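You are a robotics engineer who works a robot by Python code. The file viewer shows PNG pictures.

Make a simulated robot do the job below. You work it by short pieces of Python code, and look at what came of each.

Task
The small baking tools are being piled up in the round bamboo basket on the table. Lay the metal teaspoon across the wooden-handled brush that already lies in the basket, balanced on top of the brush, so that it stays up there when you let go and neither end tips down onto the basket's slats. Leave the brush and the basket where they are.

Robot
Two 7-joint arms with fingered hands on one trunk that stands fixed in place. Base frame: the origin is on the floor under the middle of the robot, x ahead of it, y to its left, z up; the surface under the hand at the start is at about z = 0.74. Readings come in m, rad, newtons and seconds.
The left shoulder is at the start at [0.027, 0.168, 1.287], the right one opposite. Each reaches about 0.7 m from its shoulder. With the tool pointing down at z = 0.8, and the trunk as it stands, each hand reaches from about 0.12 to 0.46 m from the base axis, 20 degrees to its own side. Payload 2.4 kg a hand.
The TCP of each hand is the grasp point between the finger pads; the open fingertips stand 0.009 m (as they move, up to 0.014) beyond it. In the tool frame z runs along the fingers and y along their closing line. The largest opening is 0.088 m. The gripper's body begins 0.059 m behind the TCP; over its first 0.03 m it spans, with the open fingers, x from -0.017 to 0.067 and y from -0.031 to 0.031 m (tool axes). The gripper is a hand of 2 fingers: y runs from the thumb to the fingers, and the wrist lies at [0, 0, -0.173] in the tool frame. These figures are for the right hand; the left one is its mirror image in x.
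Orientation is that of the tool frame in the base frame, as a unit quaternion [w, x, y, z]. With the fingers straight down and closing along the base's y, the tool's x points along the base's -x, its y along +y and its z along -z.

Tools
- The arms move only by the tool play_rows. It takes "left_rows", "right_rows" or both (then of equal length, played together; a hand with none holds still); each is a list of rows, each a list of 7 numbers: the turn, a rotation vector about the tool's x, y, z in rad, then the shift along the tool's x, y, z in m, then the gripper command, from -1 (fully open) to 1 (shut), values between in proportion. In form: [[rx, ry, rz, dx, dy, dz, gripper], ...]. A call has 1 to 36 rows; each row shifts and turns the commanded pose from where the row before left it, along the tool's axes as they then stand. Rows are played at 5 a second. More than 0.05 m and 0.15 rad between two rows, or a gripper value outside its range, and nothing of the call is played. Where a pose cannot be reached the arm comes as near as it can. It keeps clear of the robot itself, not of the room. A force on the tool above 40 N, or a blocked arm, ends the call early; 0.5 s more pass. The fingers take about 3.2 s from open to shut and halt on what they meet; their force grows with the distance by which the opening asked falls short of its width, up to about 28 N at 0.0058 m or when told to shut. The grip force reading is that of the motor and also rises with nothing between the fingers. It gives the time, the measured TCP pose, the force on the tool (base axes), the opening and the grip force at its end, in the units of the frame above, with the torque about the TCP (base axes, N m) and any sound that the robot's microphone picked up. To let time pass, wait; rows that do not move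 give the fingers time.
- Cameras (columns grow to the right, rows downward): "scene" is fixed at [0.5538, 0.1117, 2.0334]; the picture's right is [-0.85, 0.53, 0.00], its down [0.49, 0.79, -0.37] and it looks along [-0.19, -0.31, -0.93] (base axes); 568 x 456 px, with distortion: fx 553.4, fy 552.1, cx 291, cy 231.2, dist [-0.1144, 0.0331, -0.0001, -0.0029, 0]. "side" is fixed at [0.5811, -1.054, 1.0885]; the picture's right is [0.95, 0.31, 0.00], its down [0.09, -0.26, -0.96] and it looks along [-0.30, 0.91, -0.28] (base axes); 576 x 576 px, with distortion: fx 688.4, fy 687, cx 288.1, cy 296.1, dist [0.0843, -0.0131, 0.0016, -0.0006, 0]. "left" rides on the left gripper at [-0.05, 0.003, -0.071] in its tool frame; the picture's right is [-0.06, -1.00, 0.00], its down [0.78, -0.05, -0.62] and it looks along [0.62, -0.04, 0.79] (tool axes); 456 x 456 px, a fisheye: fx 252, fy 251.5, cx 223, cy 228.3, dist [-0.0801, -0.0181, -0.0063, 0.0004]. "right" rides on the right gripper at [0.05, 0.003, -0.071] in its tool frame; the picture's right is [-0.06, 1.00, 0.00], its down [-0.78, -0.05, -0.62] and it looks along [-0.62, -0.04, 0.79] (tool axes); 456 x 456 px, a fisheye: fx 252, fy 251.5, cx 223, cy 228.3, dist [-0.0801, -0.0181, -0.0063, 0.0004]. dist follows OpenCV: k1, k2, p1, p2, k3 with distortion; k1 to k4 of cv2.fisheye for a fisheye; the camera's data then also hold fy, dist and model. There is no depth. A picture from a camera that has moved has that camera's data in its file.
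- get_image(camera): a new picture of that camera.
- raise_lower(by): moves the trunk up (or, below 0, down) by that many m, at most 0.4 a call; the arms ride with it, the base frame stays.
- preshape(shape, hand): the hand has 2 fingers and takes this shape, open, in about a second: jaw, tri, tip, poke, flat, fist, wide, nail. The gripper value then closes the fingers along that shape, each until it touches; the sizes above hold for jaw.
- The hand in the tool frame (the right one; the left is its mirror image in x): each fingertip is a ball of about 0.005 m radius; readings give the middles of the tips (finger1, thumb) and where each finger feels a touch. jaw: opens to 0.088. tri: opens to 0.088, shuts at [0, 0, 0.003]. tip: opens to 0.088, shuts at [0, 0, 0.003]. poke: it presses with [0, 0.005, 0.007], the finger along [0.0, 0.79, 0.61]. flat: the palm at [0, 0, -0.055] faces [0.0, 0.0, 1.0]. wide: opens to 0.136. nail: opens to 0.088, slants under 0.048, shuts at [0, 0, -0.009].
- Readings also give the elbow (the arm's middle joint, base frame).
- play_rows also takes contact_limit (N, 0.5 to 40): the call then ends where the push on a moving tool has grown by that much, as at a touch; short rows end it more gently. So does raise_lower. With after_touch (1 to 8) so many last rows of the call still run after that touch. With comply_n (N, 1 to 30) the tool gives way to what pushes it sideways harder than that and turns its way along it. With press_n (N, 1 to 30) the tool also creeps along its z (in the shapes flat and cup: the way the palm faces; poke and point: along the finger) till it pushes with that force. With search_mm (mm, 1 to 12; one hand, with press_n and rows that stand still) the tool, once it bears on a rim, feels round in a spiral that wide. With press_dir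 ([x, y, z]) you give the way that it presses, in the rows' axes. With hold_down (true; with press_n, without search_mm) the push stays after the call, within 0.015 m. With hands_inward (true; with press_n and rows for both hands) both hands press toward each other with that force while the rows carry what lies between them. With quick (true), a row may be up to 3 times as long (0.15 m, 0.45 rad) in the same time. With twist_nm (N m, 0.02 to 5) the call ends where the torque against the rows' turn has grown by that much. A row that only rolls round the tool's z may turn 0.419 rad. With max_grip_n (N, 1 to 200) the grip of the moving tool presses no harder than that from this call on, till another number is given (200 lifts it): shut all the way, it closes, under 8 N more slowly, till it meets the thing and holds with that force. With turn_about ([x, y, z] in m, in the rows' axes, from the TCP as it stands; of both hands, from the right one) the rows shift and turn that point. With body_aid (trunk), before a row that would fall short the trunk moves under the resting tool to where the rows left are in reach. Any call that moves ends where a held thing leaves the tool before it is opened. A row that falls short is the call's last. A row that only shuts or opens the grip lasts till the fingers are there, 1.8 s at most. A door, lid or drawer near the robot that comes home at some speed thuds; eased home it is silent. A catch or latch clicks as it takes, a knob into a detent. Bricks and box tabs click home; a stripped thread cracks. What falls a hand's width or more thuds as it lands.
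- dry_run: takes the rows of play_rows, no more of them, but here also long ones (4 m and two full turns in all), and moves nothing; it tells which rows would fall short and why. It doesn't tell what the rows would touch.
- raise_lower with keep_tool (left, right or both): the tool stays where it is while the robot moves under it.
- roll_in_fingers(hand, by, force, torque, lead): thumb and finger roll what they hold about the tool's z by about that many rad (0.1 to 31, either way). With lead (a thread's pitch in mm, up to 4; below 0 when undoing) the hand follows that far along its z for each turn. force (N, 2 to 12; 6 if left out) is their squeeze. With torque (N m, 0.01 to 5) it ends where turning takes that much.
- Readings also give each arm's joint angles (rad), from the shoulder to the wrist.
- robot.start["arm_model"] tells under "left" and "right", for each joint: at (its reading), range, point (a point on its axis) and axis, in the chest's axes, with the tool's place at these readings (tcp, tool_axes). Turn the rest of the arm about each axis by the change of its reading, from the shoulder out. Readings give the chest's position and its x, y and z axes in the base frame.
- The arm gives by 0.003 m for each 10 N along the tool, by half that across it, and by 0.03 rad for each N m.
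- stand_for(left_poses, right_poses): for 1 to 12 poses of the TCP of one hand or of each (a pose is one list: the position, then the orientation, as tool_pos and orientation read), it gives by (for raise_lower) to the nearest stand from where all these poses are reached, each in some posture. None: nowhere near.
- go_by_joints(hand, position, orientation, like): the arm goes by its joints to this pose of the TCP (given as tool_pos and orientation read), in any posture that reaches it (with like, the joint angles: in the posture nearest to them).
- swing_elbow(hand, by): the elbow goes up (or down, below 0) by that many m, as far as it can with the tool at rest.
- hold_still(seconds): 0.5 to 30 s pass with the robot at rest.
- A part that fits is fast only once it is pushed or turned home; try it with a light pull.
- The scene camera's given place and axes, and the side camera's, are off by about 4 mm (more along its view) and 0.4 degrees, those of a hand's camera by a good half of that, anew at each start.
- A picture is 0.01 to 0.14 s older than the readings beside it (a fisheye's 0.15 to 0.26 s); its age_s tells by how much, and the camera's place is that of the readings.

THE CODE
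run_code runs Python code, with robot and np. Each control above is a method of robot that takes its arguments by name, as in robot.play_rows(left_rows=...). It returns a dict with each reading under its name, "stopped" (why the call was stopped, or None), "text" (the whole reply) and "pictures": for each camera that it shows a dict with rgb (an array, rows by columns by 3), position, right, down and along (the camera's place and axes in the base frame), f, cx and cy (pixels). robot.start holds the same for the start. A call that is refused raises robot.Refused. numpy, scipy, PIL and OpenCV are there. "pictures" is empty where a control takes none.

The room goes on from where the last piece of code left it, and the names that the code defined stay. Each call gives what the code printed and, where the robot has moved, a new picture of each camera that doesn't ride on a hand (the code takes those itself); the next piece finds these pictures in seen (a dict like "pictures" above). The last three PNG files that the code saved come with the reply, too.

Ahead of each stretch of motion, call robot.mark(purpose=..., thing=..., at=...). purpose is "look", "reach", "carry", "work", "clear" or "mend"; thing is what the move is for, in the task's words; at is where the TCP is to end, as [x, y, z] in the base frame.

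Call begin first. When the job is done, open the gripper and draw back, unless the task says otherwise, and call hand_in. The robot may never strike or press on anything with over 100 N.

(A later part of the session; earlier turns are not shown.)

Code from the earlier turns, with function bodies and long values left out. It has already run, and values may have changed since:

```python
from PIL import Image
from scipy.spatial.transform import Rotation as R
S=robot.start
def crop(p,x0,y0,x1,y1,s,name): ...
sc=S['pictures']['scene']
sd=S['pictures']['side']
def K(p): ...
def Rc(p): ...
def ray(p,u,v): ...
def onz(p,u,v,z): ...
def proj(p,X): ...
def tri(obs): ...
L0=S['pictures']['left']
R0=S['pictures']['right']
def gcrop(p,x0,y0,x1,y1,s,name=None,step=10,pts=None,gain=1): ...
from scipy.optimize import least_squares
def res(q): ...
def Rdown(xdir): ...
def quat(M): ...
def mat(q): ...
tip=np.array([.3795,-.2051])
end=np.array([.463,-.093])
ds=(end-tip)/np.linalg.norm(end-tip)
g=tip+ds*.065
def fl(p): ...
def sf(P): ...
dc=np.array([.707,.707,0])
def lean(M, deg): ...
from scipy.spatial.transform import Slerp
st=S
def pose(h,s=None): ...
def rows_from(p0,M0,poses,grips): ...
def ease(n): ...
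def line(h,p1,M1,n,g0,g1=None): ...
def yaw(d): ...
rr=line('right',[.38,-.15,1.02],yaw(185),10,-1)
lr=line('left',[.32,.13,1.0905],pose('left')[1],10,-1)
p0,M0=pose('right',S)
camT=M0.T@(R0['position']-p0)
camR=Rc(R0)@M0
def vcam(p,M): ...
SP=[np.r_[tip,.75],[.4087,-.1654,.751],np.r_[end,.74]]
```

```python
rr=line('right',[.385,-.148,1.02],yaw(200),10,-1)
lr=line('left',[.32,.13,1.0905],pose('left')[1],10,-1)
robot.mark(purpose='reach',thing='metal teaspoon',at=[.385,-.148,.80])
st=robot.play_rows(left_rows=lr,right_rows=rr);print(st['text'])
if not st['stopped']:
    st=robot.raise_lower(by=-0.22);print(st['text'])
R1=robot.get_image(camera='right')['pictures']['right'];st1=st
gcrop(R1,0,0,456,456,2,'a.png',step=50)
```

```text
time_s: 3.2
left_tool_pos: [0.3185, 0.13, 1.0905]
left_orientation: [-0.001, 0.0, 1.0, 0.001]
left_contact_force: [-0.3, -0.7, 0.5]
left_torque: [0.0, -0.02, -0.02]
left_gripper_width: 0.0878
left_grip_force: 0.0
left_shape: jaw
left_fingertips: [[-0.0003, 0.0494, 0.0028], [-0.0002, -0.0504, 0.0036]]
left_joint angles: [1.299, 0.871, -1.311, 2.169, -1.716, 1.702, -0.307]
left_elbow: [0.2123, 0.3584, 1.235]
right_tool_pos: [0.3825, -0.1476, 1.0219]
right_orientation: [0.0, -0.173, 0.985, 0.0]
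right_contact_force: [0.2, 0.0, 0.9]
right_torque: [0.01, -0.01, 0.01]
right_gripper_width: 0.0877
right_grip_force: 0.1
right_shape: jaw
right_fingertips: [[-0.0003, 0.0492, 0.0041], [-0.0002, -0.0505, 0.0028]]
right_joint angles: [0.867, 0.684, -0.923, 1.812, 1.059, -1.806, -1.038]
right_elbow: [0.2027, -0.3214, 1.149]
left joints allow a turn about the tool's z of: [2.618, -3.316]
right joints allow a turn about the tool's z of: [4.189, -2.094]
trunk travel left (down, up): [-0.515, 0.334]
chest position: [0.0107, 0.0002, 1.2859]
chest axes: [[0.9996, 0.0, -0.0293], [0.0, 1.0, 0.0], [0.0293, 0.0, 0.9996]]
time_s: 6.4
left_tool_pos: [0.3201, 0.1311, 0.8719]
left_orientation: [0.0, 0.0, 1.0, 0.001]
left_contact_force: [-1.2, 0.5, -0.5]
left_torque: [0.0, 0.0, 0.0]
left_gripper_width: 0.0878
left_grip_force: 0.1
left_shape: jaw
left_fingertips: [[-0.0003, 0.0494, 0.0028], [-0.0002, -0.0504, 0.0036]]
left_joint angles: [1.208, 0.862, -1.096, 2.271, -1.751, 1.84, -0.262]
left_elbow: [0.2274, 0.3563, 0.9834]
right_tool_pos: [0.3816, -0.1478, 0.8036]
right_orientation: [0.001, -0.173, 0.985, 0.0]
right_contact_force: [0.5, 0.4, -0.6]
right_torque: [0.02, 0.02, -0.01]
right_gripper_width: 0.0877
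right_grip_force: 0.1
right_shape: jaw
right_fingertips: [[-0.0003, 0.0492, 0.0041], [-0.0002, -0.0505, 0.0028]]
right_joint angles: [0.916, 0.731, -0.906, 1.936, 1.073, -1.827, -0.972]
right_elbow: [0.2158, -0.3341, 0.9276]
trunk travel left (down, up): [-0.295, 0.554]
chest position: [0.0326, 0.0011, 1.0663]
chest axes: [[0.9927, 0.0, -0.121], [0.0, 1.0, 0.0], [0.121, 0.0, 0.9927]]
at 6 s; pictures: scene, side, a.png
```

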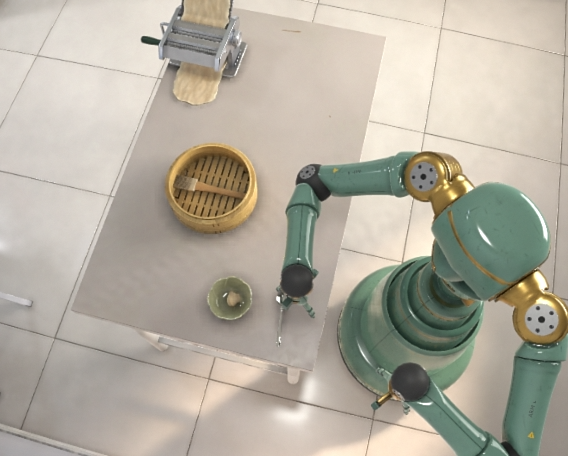

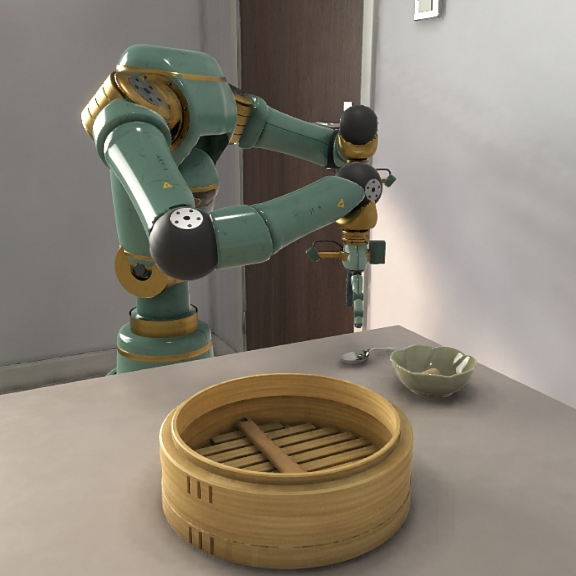

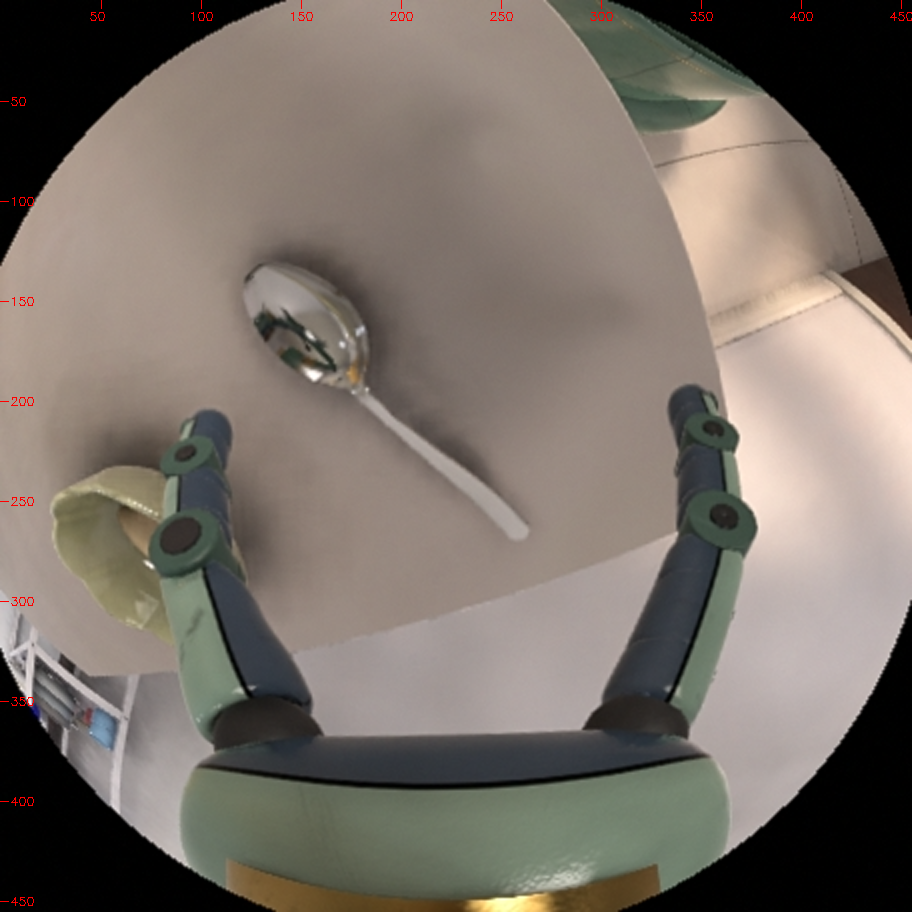

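```python
def avg(cam,n=6):
    ps=[robot.get_image(camera=cam)['pictures'][cam] for i in range(n)]
    p=dict(ps[-1]);p['rgb']=np.mean([q['rgb'].astype(float) for q in ps],0).round().astype(np.uint8);return p
R1=avg('right');sd1=avg('side')
gcrop(R1,110,120,200,210,11,'a.png')
gcrop(R1,170,185,275,280,10,'b.png')
gcrop(sd1,335,335,405,375,15,'c.png')
```

```text
at 6 s; pictures: a.png, b.png, c.png
```

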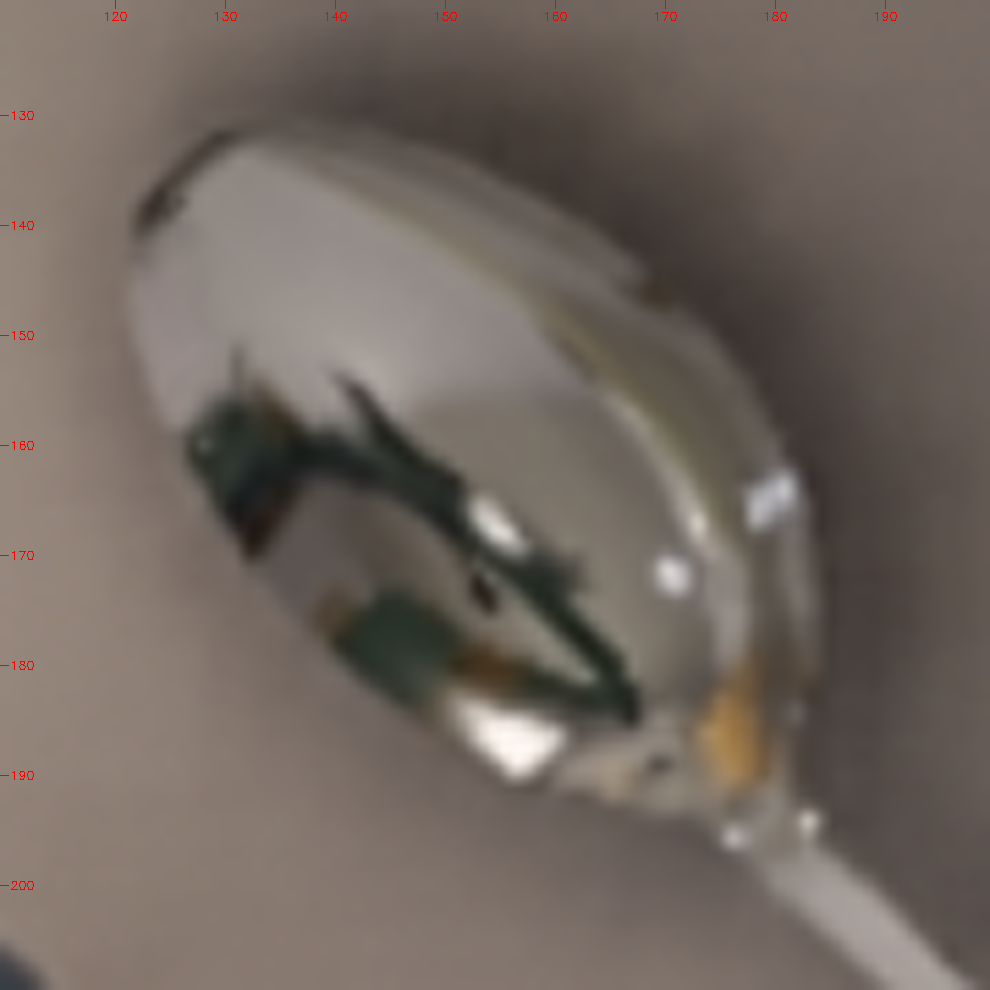

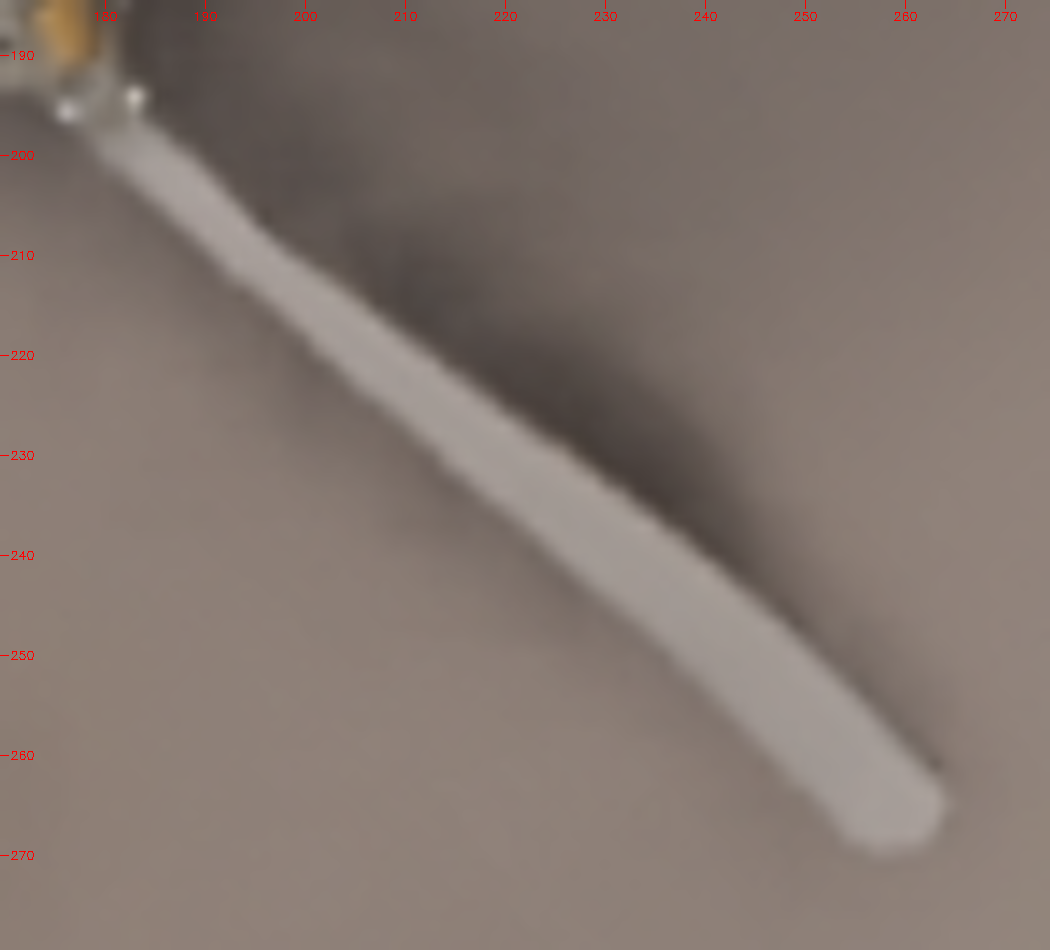

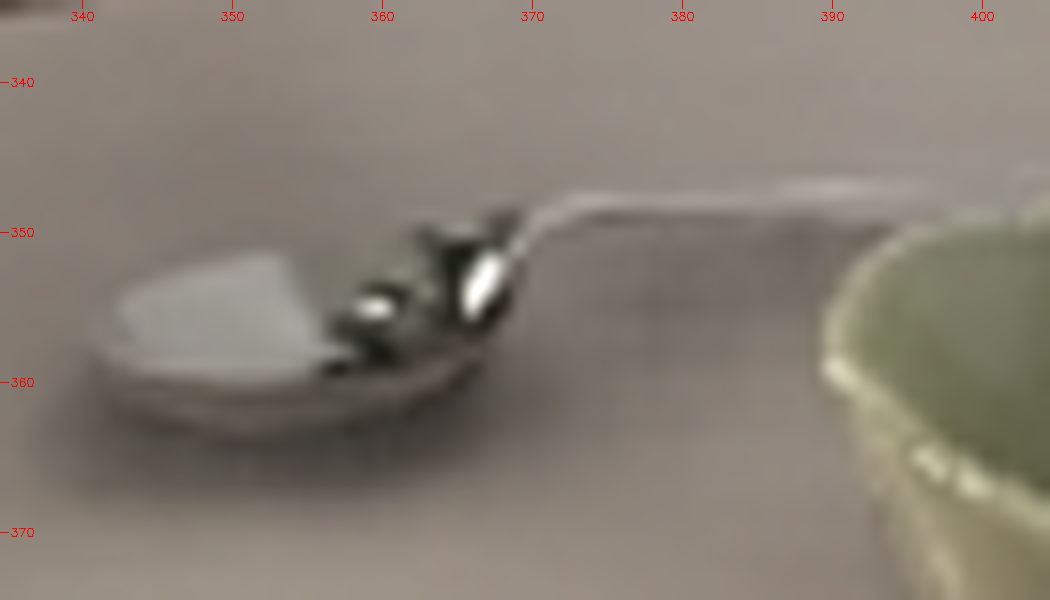

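```python
T=tri([(sc,283.3,287.3),(sd,341,358),(L0,313,92.5),(R0,241.5,212.5),(R1,125.5,135)]);print(T)
E=tri([(sc,278,346.5),(L0,252.5,40.5),(R0,302,243.3),(R1,261.5,268.5)]);print(E)
N=tri([(sd,370.5,348.7),(L0,292.5,73),(R0,265.5,225.5),(R1,180,196)]);print(N)
print(tri([(R0,241.5,212.5),(R1,125.5,135)]),tri([(R0,302,243.3),(R1,261.5,268.5)]))
tip=T[0][:2];end=E[0][:2];ds=(end-tip)/np.linalg.norm(end-tip);dn=np.array([-ds[1],ds[0]])
def onplane(p,u,v,off=0):
    d=ray(p,u,v);o=p['position'];t=(off-(o[:2]-tip)@dn)/(d[:2]@dn);X=o+t*d;return np.array([(X[:2]-tip)@ds,X[2]])
for uv in [(125.5,135),(176,190),(180,196),(185.5,201.5),(194,210),(205,219.5),(215,227),(225,235),(235,243),(245,251.5),(255,261.5),(261.5,268.5)]: print('R1',uv,onplane(R1,*uv))
for uv in [(341,358),(368,351),(370.5,348.8),(374,347.8),(380,347.8),(385,347.6),(390,347.2),(395,347)]: print('sd',uv,onplane(sd,*uv))
```

```text
(array([ 0.3798, -0.2046,  0.7504]), [array([-0.3,  0.5]), array([1.2, 0.4]), array([0.9, 1. ]), array([ 1.5, -0.1]), array([-2.5, -2.4])])
(array([ 0.4629, -0.0929,  0.7412]), [array([-0.3, -0.3]), array([-0.4, -0.1]), array([0.3, 0.5]), array([ 0. , -1.6])])
(array([ 0.4097, -0.1648,  0.7519]), [array([-0.4,  1.3]), array([1.5, 0.5]), array([1.7, 1.2]), array([ 1.1, -1.3])])
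(array([ 0.3848, -0.2061,  0.7423]), [array([ 0.3, -0.4]), array([-1. ,  0.9])]) (array([ 0.4508, -0.0989,  0.7541]), [array([-0.2,  0.5]), array([ 0.7, -1. ])])
R1 (125.5, 135) [0.002  0.7502]
R1 (176, 190) [0.0454 0.7527]
R1 (180, 196) [0.0491 0.7543]
R1 (185.5, 201.5) [0.0538 0.7543]
R1 (194, 210) [0.0613 0.7542]
R1 (205, 219.5) [0.0712 0.7527]
R1 (215, 227) [0.0808 0.7501]
R1 (225, 235) [0.0913 0.7479]
R1 (235, 243) [0.1028 0.7455]
R1 (245, 251.5) [0.1154 0.7434]
R1 (255, 261.5) [0.1292 0.7429]
R1 (261.5, 268.5) [0.1388 0.7432]
sd (341, 358) [-0.0022  0.7515]
sd (368, 351) [0.0461 0.7512]
sd (370.5, 348.8) [0.0506 0.7534]
sd (374, 347.8) [0.0571 0.7535]
sd (380, 347.8) [0.0684 0.7511]
sd (385, 347.6) [0.0779 0.7494]
sd (390, 347.2) [0.0876 0.748 ]
sd (395, 347) [0.0974 0.7462]
at 6 s; pictures: none, as the robot has not moved
```

```python
g=tip+ds*.074;print(g,np.degrees(np.arctan2(ds[1],ds[0])))
Mg=Rdown(-ds)
rr=line('right',np.r_[g,.775],Mg,12,-1,.5)
d=robot.dry_run(right_rows=rr)['text'];print(d)
if d.startswith('every'):
    robot.mark(purpose='reach',thing='metal teaspoon',at=fl(np.r_[g,.752]))
    st=robot.play_rows(right_rows=rr);print(st['text'])
    R2=avg('right');st2=st
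    gcrop(R2,0,0,456,456,2,'a.png',step=50)
```

```text
[ 0.424  -0.1452] 53.34541893815151
every row is in reach
right fingertips at the last pose, as now bent (base frame): [[0.386, -0.116, 0.768], [0.465, -0.175, 0.769]]
time_s: 9.3
left_tool_pos: [0.3194, 0.1305, 0.8716]
left_orientation: [-0.001, 0.0, 1.0, 0.001]
left_contact_force: [0.5, 0.0, -0.7]
left_torque: [0.05, -0.05, -0.02]
left_gripper_width: 0.0878
left_grip_force: 0.1
left_shape: jaw
left_fingertips: [[-0.0003, 0.0494, 0.0028], [-0.0002, -0.0504, 0.0036]]
left_joint angles: [1.206, 0.864, -1.098, 2.269, -1.754, 1.836, -0.264]
left_elbow: [0.2274, 0.356, 0.9848]
right_tool_pos: [0.424, -0.1445, 0.7725]
right_orientation: [-0.001, -0.45, 0.893, 0.0]
right_contact_force: [-0.1, 0.0, 0.4]
right_torque: [0.0, -0.01, -0.01]
right_gripper_width: 0.0213
right_grip_force: 0.1
right_shape: jaw
right_fingertips: [[0.0001, 0.0164, 0.0034], [0.0, -0.0159, 0.0027]]
right_joint angles: [1.028, 0.663, -1.061, 1.669, 1.072, -1.672, -1.656]
right_elbow: [0.2383, -0.3153, 0.9372]
right joints allow a turn about the tool's z of: [4.887, -1.396]
trunk travel left (down, up): [-0.295, 0.554]
chest position: [0.0327, 0.0011, 1.0668]
chest axes: [[0.9927, 0.0, -0.1208], [0.0, 1.0, 0.0], [0.1208, 0.0, 0.9927]]
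at 9 s; pictures: scene, side, a.png
```

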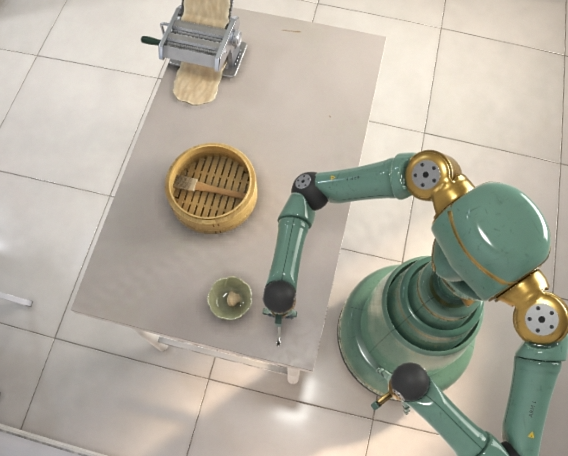

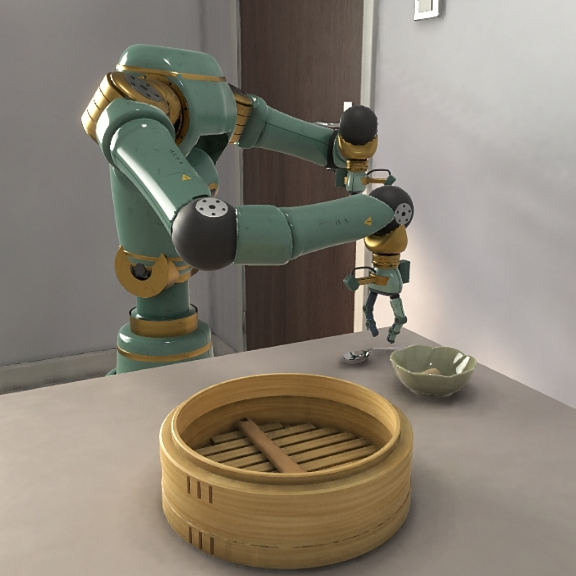

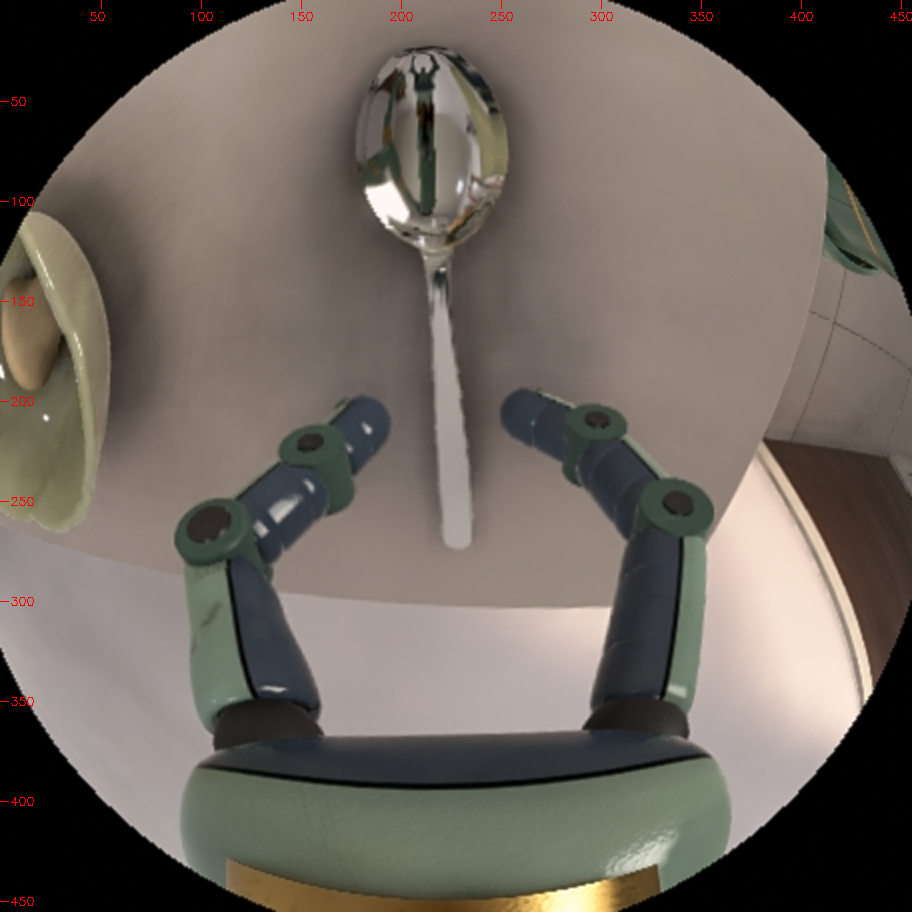

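```python
def tipsW(s):
    p,M=pose('right',s);return np.array([p+M@np.array(t) for t in s['right_fingertips']])
def ballpts(c,X,r=.0053,n=24):
    d=X-c['position'];d/=np.linalg.norm(d);a=np.cross(d,[1,0,0.]);a/=np.linalg.norm(a);b=np.cross(d,a)
    return proj(c,[X+r*(a*np.cos(t)+b*np.sin(t)) for t in np.linspace(0,2*np.pi,n,endpoint=False)]+[X])
sd2=avg('side')
gcrop(R2,160,180,285,235,8,'a.png',pts=np.vstack([ballpts(R2,X) for X in tipsW(st2)]),gain=1.4)
gcrop(sd2,335,310,415,375,13,'b.png',pts=np.vstack([ballpts(sd2,X) for X in tipsW(st2)]),gain=1.3)
P=np.vstack([ballpts(R1,X) for X in tipsW(st1)])
Image.fromarray(np.hstack([gcrop(R1,80,185,130,240,10,pts=P,gain=1.4),gcrop(R1,320,185,370,240,10,pts=P,gain=1.4)])).save('c.png')
print(proj(R2,tipsW(st2)),proj(R1,tipsW(st1)),proj(sd2,tipsW(st2)))
for c,s in ((R0,S),(R1,st1),(R2,st2)):
    p,M=pose('right',s);print(M.T@(c['position']-p),(Rc(c)@M).ravel())
```

```text
[[263.8686 207.842 ]
 [175.3266 214.0282]] [[348.9028 205.3466]
 [ 98.5311 219.3803]] [[375.4825 331.6358]
 [391.4554 337.4013]]
[ 0.0518  0.0016 -0.0719] [-0.061   0.9982 -0.0011 -0.7848 -0.0487 -0.6179 -0.6168 -0.0368  0.7863]
[ 0.0499  0.0029 -0.0705] [-0.0614  0.9981  0.0016 -0.7841 -0.0472 -0.6189 -0.6177 -0.0392  0.7855]
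[ 0.0508  0.0046 -0.0718] [-0.0639  0.9979 -0.0027 -0.7839 -0.0519 -0.6187 -0.6176 -0.0375  0.7856]
at 9 s; pictures: a.png, b.png, c.png
```

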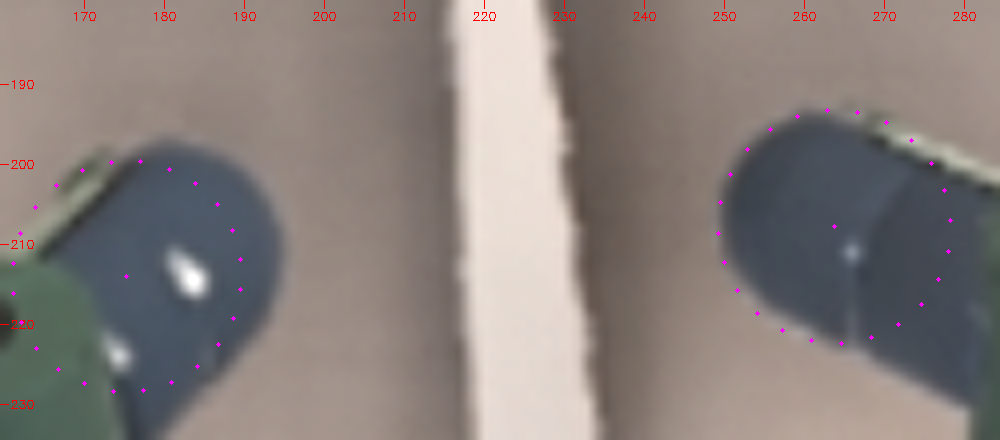

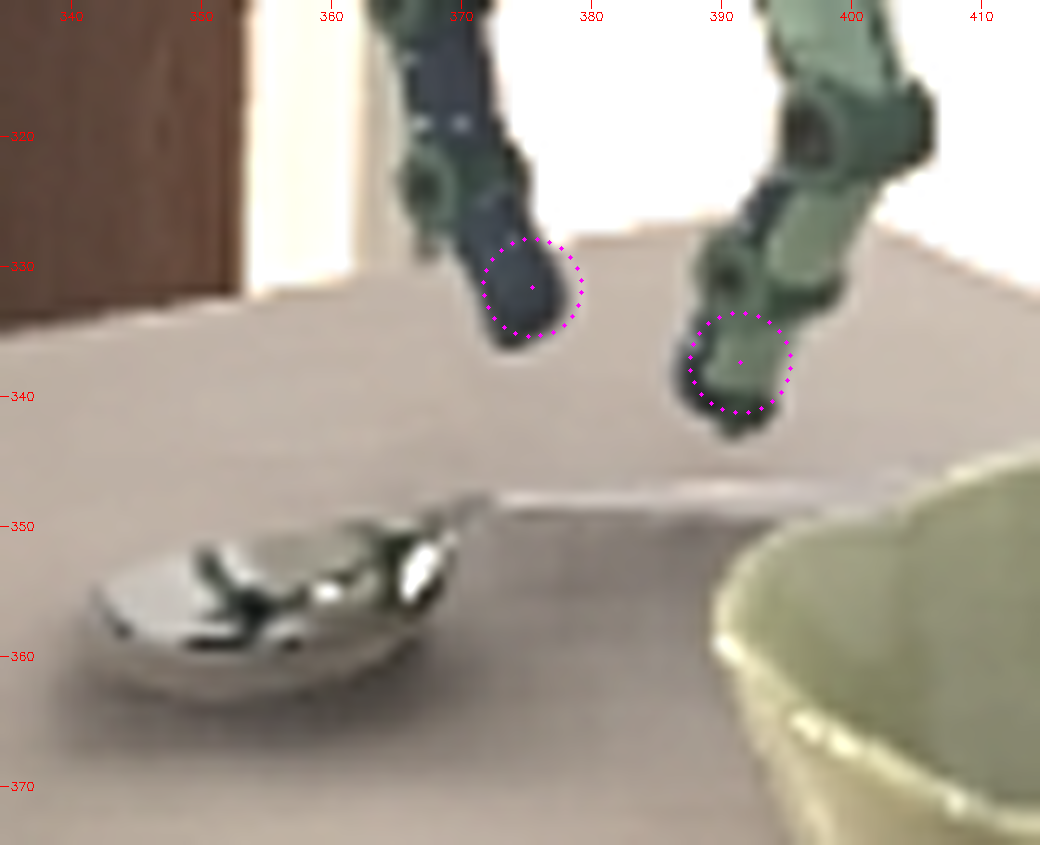

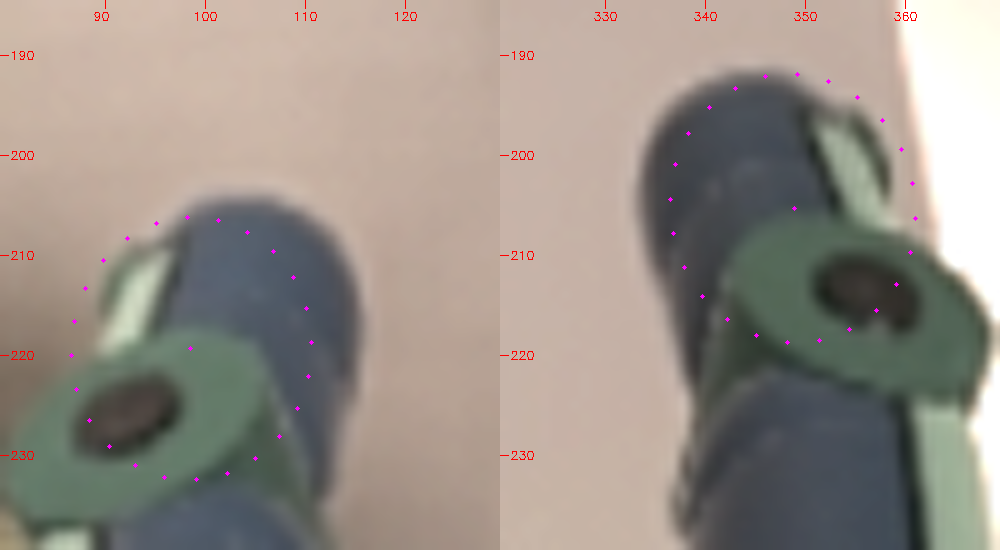

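```python
# camera mount, corrected with the fingertips
camT=np.array([.050,.003,-.071]);camR=Rc(R1)@pose('right',st1)[1]
U,_,Vt=np.linalg.svd(np.mean([Rc(c)@pose('right',s)[1] for c,s in ((R0,S),(R1,st1),(R2,st2))],0));camR=U@Vt
def toolcam(c,dT=np.zeros(3)):
    k=dict(c);k['position']=camT+dT;k['right'],k['down'],k['along']=camR;return k
tp=np.array([[0,.0162,.0031],[0,-.0161,.0031],[0,.0494,.0033],[0,-.0502,.0031]])
ob=np.array([[264.2,207.7],[180,211.8],[346,205],[103,217.6]])
r=least_squares(lambda d:(proj(toolcam(R2,d),tp)-ob).ravel(),np.zeros(3));dT=r.x;print(dT,r.fun)
def tcp_from(c):
    M=Rc(c).T@camR;return c['position']-M@camT,M
def fix(c):
    k=dict(c);k['position']=c['position']+tcp_from(c)[1]@dT;return k
F1,F2=fix(R1),fix(R2)
print(tcp_from(R1)[0],tcp_from(R2)[0])
print(tri([(F1,125.5,135),(F2,213,22.5)]),tri([(F1,261.5,268.5),(F2,228.5,274)]))
gcrop(R2,160,10,270,150,7,'a.png');gcrop(R2,180,130,270,285,7,'b.png')
```

```text
[ 0.0018  0.0004 -0.0031] [ 1.7872 -0.1509 -0.317   0.2273 -1.412  -0.1271 -0.5272  0.0663]
[ 0.3818 -0.148   0.8031] [ 0.4222 -0.1441  0.7733]
(array([ 0.3779, -0.2018,  0.7567]), [array([0.5, 0.2]), array([-0.4, -0.6])]) (array([ 0.4598, -0.0941,  0.7469]), [array([-0.1, -0.4]), array([-0.1,  0.5])])
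at 9 s; pictures: a.png, b.png
```

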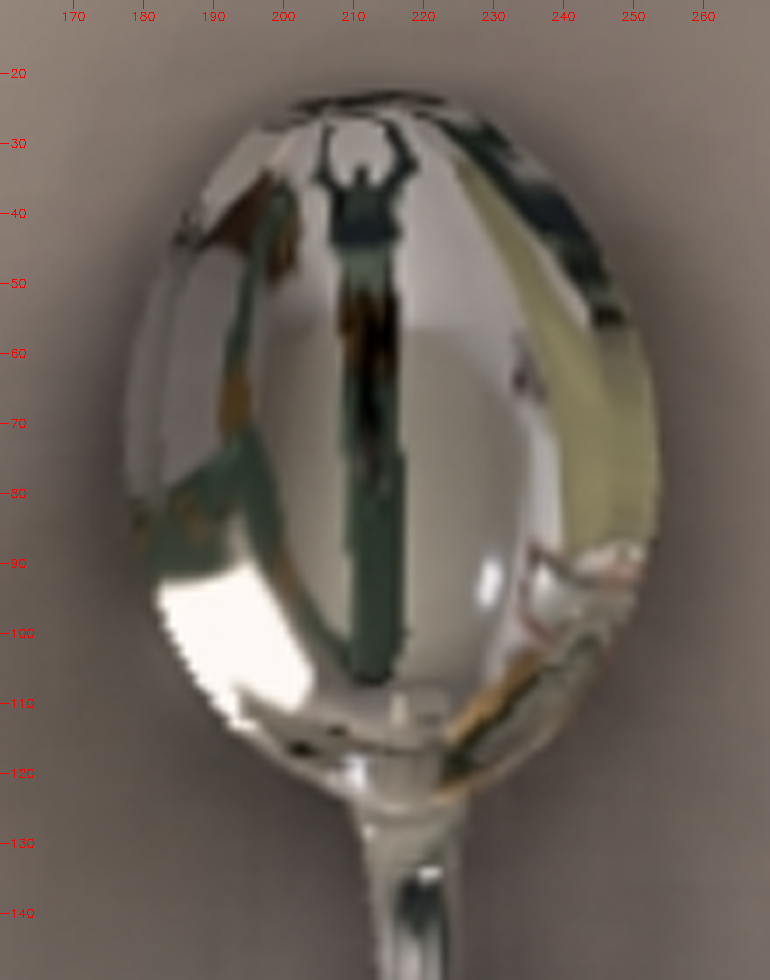

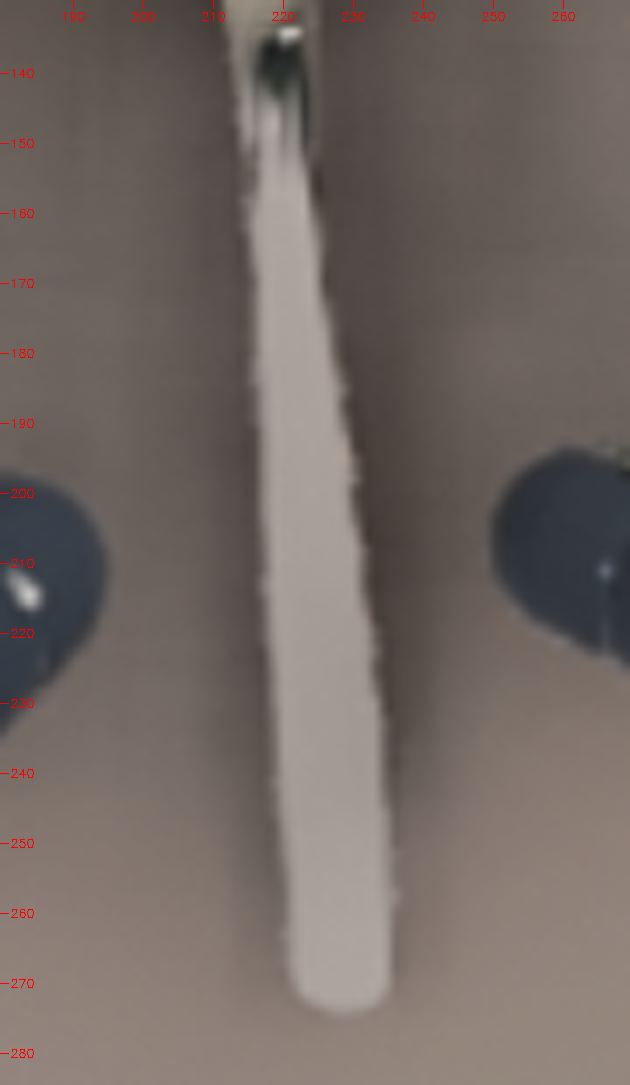

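```python
def camat(c,p,M):
    k=dict(c);k['position']=p+M@(camT+dT);k['right'],k['down'],k['along']=camR@M.T;return k
p2=np.array([.4233,-.1445,.7733]);M2=Mg
F2=camat(R2,p2,M2)
mid=proj(sd2,[p2+M2@t for t in tp[:2]]);print(mid)
def shift(c,du,dv):
    k=dict(c);k['cx']=c['cx']+du;k['cy']=c['cy']+dv;return k
off=np.array([[374.4,332.0],[390.3,337.8]])-mid;print(off)
sdc=shift(sd2,*off.mean(0))
T=tri([(F2,213,22.5),(sdc,341.3,358)]);print(T,M2.T@(T[0]-p2))
cl={v:u for v,u in [(124,218.3),(135,218.5),(150,219),(165,220.2),(180,221.8),(200,223.4),(220,225),(240,226.6),(260,228),(274,228.5)]}
wd={124:16.5,135:13,150:10.5,165:10.3,180:11.6,200:13.6,220:15.3,240:15.5,260:15.3,274:6}
sv=lambda u:np.interp(u,[368,370.5,374,380,385,390,395,405],[351,348.8,347.8,347.8,347.6,347.2,347,346])
for v,u in cl.items():
    zs=np.arange(.735,.765,.0001);Xs=np.array([onz(F2,u,v,z) for z in zs]);uv=proj(sdc,Xs)
    i=np.argmin(abs(uv[:,1]-sv(uv[:,0])));X=Xs[i]
    print(v,uv[i].round(1),'z',X[2].round(4),'tool',M2.T@(X-p2),'s',((X-T[0])[:2]@ds).round(4),'w',np.linalg.norm(onz(F2,u-wd[v]/2,v,X[2])-onz(F2,u+wd[v]/2,v,X[2])).round(4))
for v,a,b in [(30,193,232),(40,185.5,241.5),(55,179.5,250),(72,177.3,253.7),(90,181,252),(105,188,245),(115,197,237),(122,208,228)]:
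    A,B=onz(F2,a,v,.7505),onz(F2,b,v,.7505);print(v,(((A+B)/2-T[0])[:2]@ds).round(4),np.linalg.norm(A-B).round(4),(M2.T@((A+B)/2-p2))[1].round(4))
```

```text
[[375.1942 330.8811]
 [391.0449 337.1099]]
[[-0.7942  1.1189]
 [-0.7449  0.6901]]
(array([ 0.3788, -0.2027,  0.7516]), [array([-0.5,  0.4]), array([-0.2, -0.1])]) [0.0733 0.0009 0.0217]
124 [366.7 351. ] z 0.7521 tool [0.0281 0.0002 0.0212] s 0.0452 w 0.0063
135 [369.2 349.9] z 0.7528 tool [ 0.0236 -0.0001  0.0205] s 0.0496 w 0.005
150 [372.6 348.2] z 0.7541 tool [ 0.0176 -0.0002  0.0192] s 0.0556 w 0.0041
165 [376.3 347.8] z 0.7533 tool [ 0.0107 -0.0003  0.02  ] s 0.0626 w 0.0042
180 [380.4 347.8] z 0.7516 tool [ 0.0028 -0.0001  0.0217] s 0.0705 w 0.0049
200 [386.3 347.5] z 0.7496 tool [-0.0086 -0.0001  0.0237] s 0.0818 w 0.0062
220 [392.9 347.1] z 0.7475 tool [-0.0215 -0.0001  0.0258] s 0.0948 w 0.0075
240 [400.5 346.5] z 0.7453 tool [-0.0365 -0.0001  0.028 ] s 0.1097 w 0.0083
260 [409.7 346. ] z 0.7422 tool [-0.055  -0.0002  0.0311] s 0.1282 w 0.0091
274 [418. 346.] z 0.7388 tool [-0.0715 -0.0006  0.0345] s 0.1448 w 0.0039
30 0.0033 0.0146 0.0006
40 0.0081 0.0209 0.0007
55 0.0151 0.0263 0.0007
72 0.0227 0.0287 0.0005
90 0.0306 0.027 0.0004
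105 0.0372 0.0219 -0.0001
115 0.0416 0.0155 -0.0001
122 0.0447 0.0078 0.0
at 9 s; pictures: none, as the robot has not moved
```

```python
def trows(d,n,g0,g1=None,rv=(0,0,0)):
    g1=g0 if g1 is None else g1
    w=np.diff(np.r_[0,ease(n)])
    return [fl(list(np.array(rv)*a)+list(np.array(d)*a)+[g0+(g1-g0)*(i+1)/n]) for i,a in enumerate(w)]
def show(s):
    print('\n'.join(l for l in s['text'].split('\n') if not l.startswith('left')))
robot.mark(purpose='reach',thing='metal teaspoon',at=[.4238,-.1439,.7535])
st=robot.play_rows(right_rows=trows([-.0008,0,.0198],5,.5,.66),contact_limit=5);show(st)
R3=avg('right');sd3=avg('side');st3=st
print(tcp_from(R3)[0])
gcrop(R3,0,0,456,456,2,'a.png',step=50)
gcrop(sd3,335,315,415,375,13,'b.png',gain=1.3)
```

```text
time_s: 10.7
right_tool_pos: [0.4256, -0.144, 0.7515]
right_orientation: [-0.001, -0.45, 0.893, 0.0]
right_contact_force: [0.3, 0.5, 0.6]
right_torque: [0.02, -0.04, 0.02]
right_gripper_width: 0.015
right_grip_force: 0.0
right_shape: jaw
right_fingertips: [[-0.0002, 0.0133, 0.0031], [0.0001, -0.0128, 0.004]]
right_joint angles: [0.998, 0.648, -1.08, 1.62, 1.038, -1.621, -1.679]
right_elbow: [0.2334, -0.311, 0.9264]
right joints allow a turn about the tool's z of: [5.061, -1.396]
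trunk travel left (down, up): [-0.295, 0.554]
chest position: [0.0327, 0.0012, 1.0668]
chest axes: [[0.9927, 0.0, -0.1209], [0.0, 1.0, -0.0001], [0.1209, 0.0001, 0.9927]]
[ 0.4257 -0.145   0.7519]
at 11 s; pictures: scene, side, a.png, b.png
```

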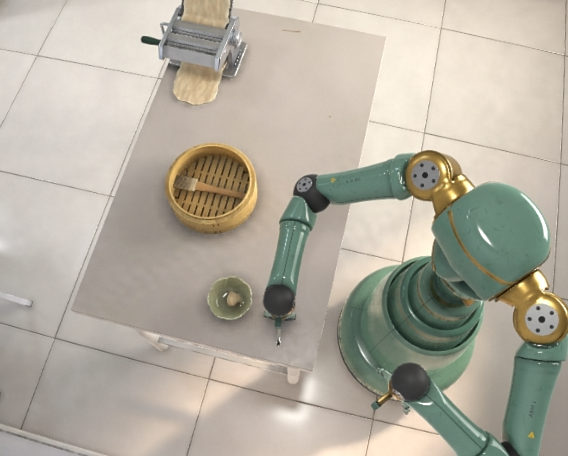

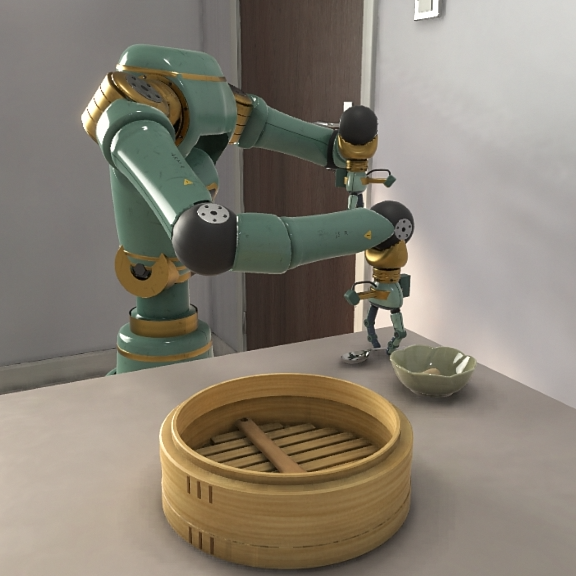

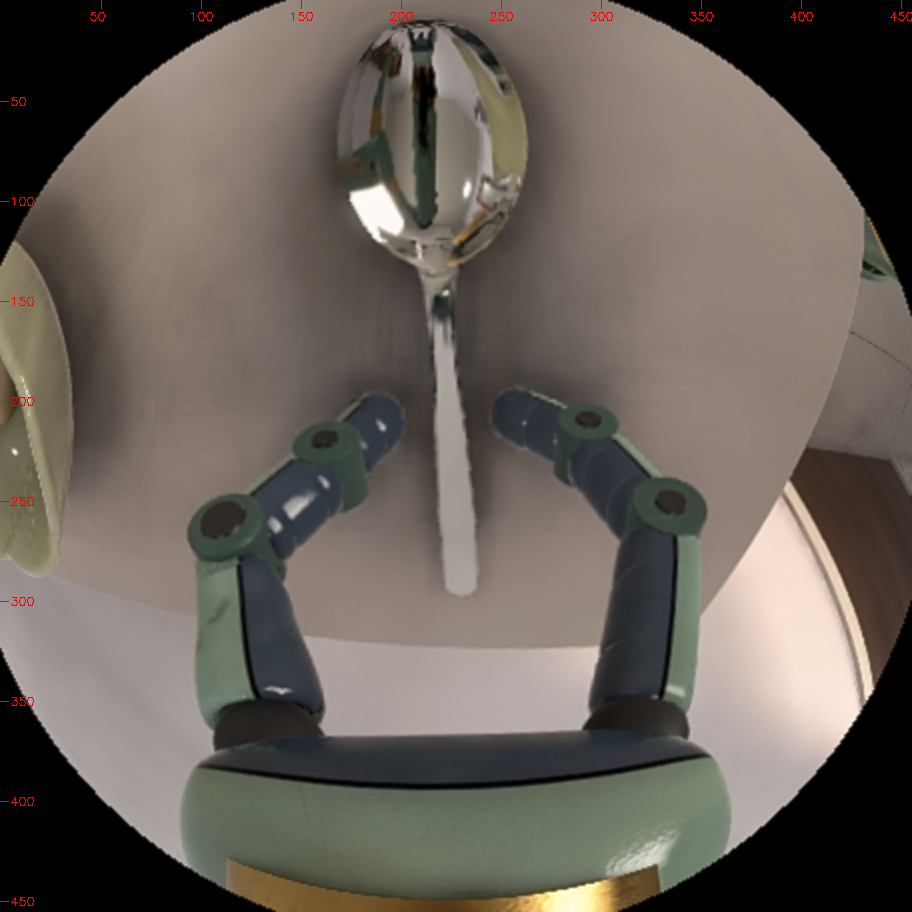

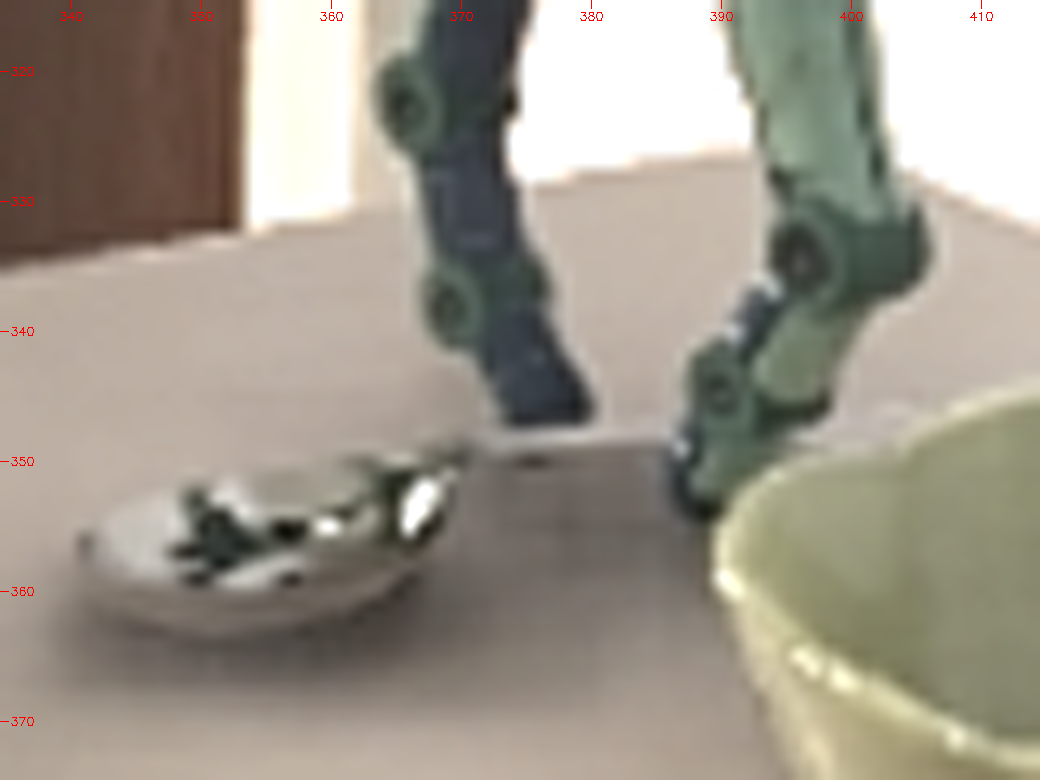

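```python
for dz in (.0198,.021):
    p3=p2+M2@np.array([-.0008,0,dz]);F3=camat(R3,p3,M2)
    for a,b in (((213,22.5),(212.5,9)),((218.3,124),(219.3,133)),((228.5,274),(230.5,297.3))):
        X,e=tri([(F2,*a),(F3,*b)]);print(dz,M2.T@(X-p3),e)
st=robot.play_rows(right_rows=[[0,0,0,0,0,0,1]]*2,max_grip_n=7);show(st)
R4=avg('right');sd4=avg('side');st4=st
gcrop(R4,0,0,456,456,2,'a.png',step=50)
gcrop(sd4,335,315,415,375,13,'b.png',gain=1.3)
```

```text
0.0198 [ 0.0715  0.0017 -0.0101] [array([ 1., -0.]), array([-1.3,  0.1])]
0.0198 [ 0.0223 -0.0003  0.0277] [array([ 0.8, -0.1]), array([-1. ,  0.1])]
0.0198 [-0.0712 -0.0002  0.0152] [array([ 0.7, -0.1]), array([-0.8,  0.1])]
0.021 [ 0.0726  0.0016 -0.0068] [array([ 1., -0.]), array([-1.3,  0.1])]
0.021 [ 0.0202 -0.0006  0.0351] [array([ 0.8, -0.1]), array([-1. ,  0.1])]
0.021 [-0.079  -0.0004  0.0208] [array([ 0.7, -0.1]), array([-0.8,  0.1])]
time_s: 12.4
right_tool_pos: [0.4257, -0.144, 0.7517]
right_orientation: [-0.001, -0.45, 0.893, 0.0]
right_contact_force: [0.5, 0.2, 0.6]
right_mean force: [-0.09, 0.04, 0.41]
right_torque: [0.0, 0.01, 0.01]
right_gripper_width: 0.0
right_grip_force: 4.0
right_shape: jaw
right_fingertips: [[0.0005, 0.0056, 0.0047], [-0.0002, -0.0026, 0.0042]]
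right_joint angles: [0.998, 0.648, -1.08, 1.62, 1.04, -1.621, -1.679]
right_elbow: [0.2346, -0.3127, 0.9287]
right joints allow a turn about the tool's z of: [5.061, -1.396]
trunk travel left (down, up): [-0.295, 0.554]
chest position: [0.0327, 0.0012, 1.0668]
chest axes: [[0.9927, 0.0, -0.1209], [0.0, 1.0, -0.0001], [0.1209, 0.0001, 0.9927]]
at 12 s; pictures: scene, side, a.png, b.png
```

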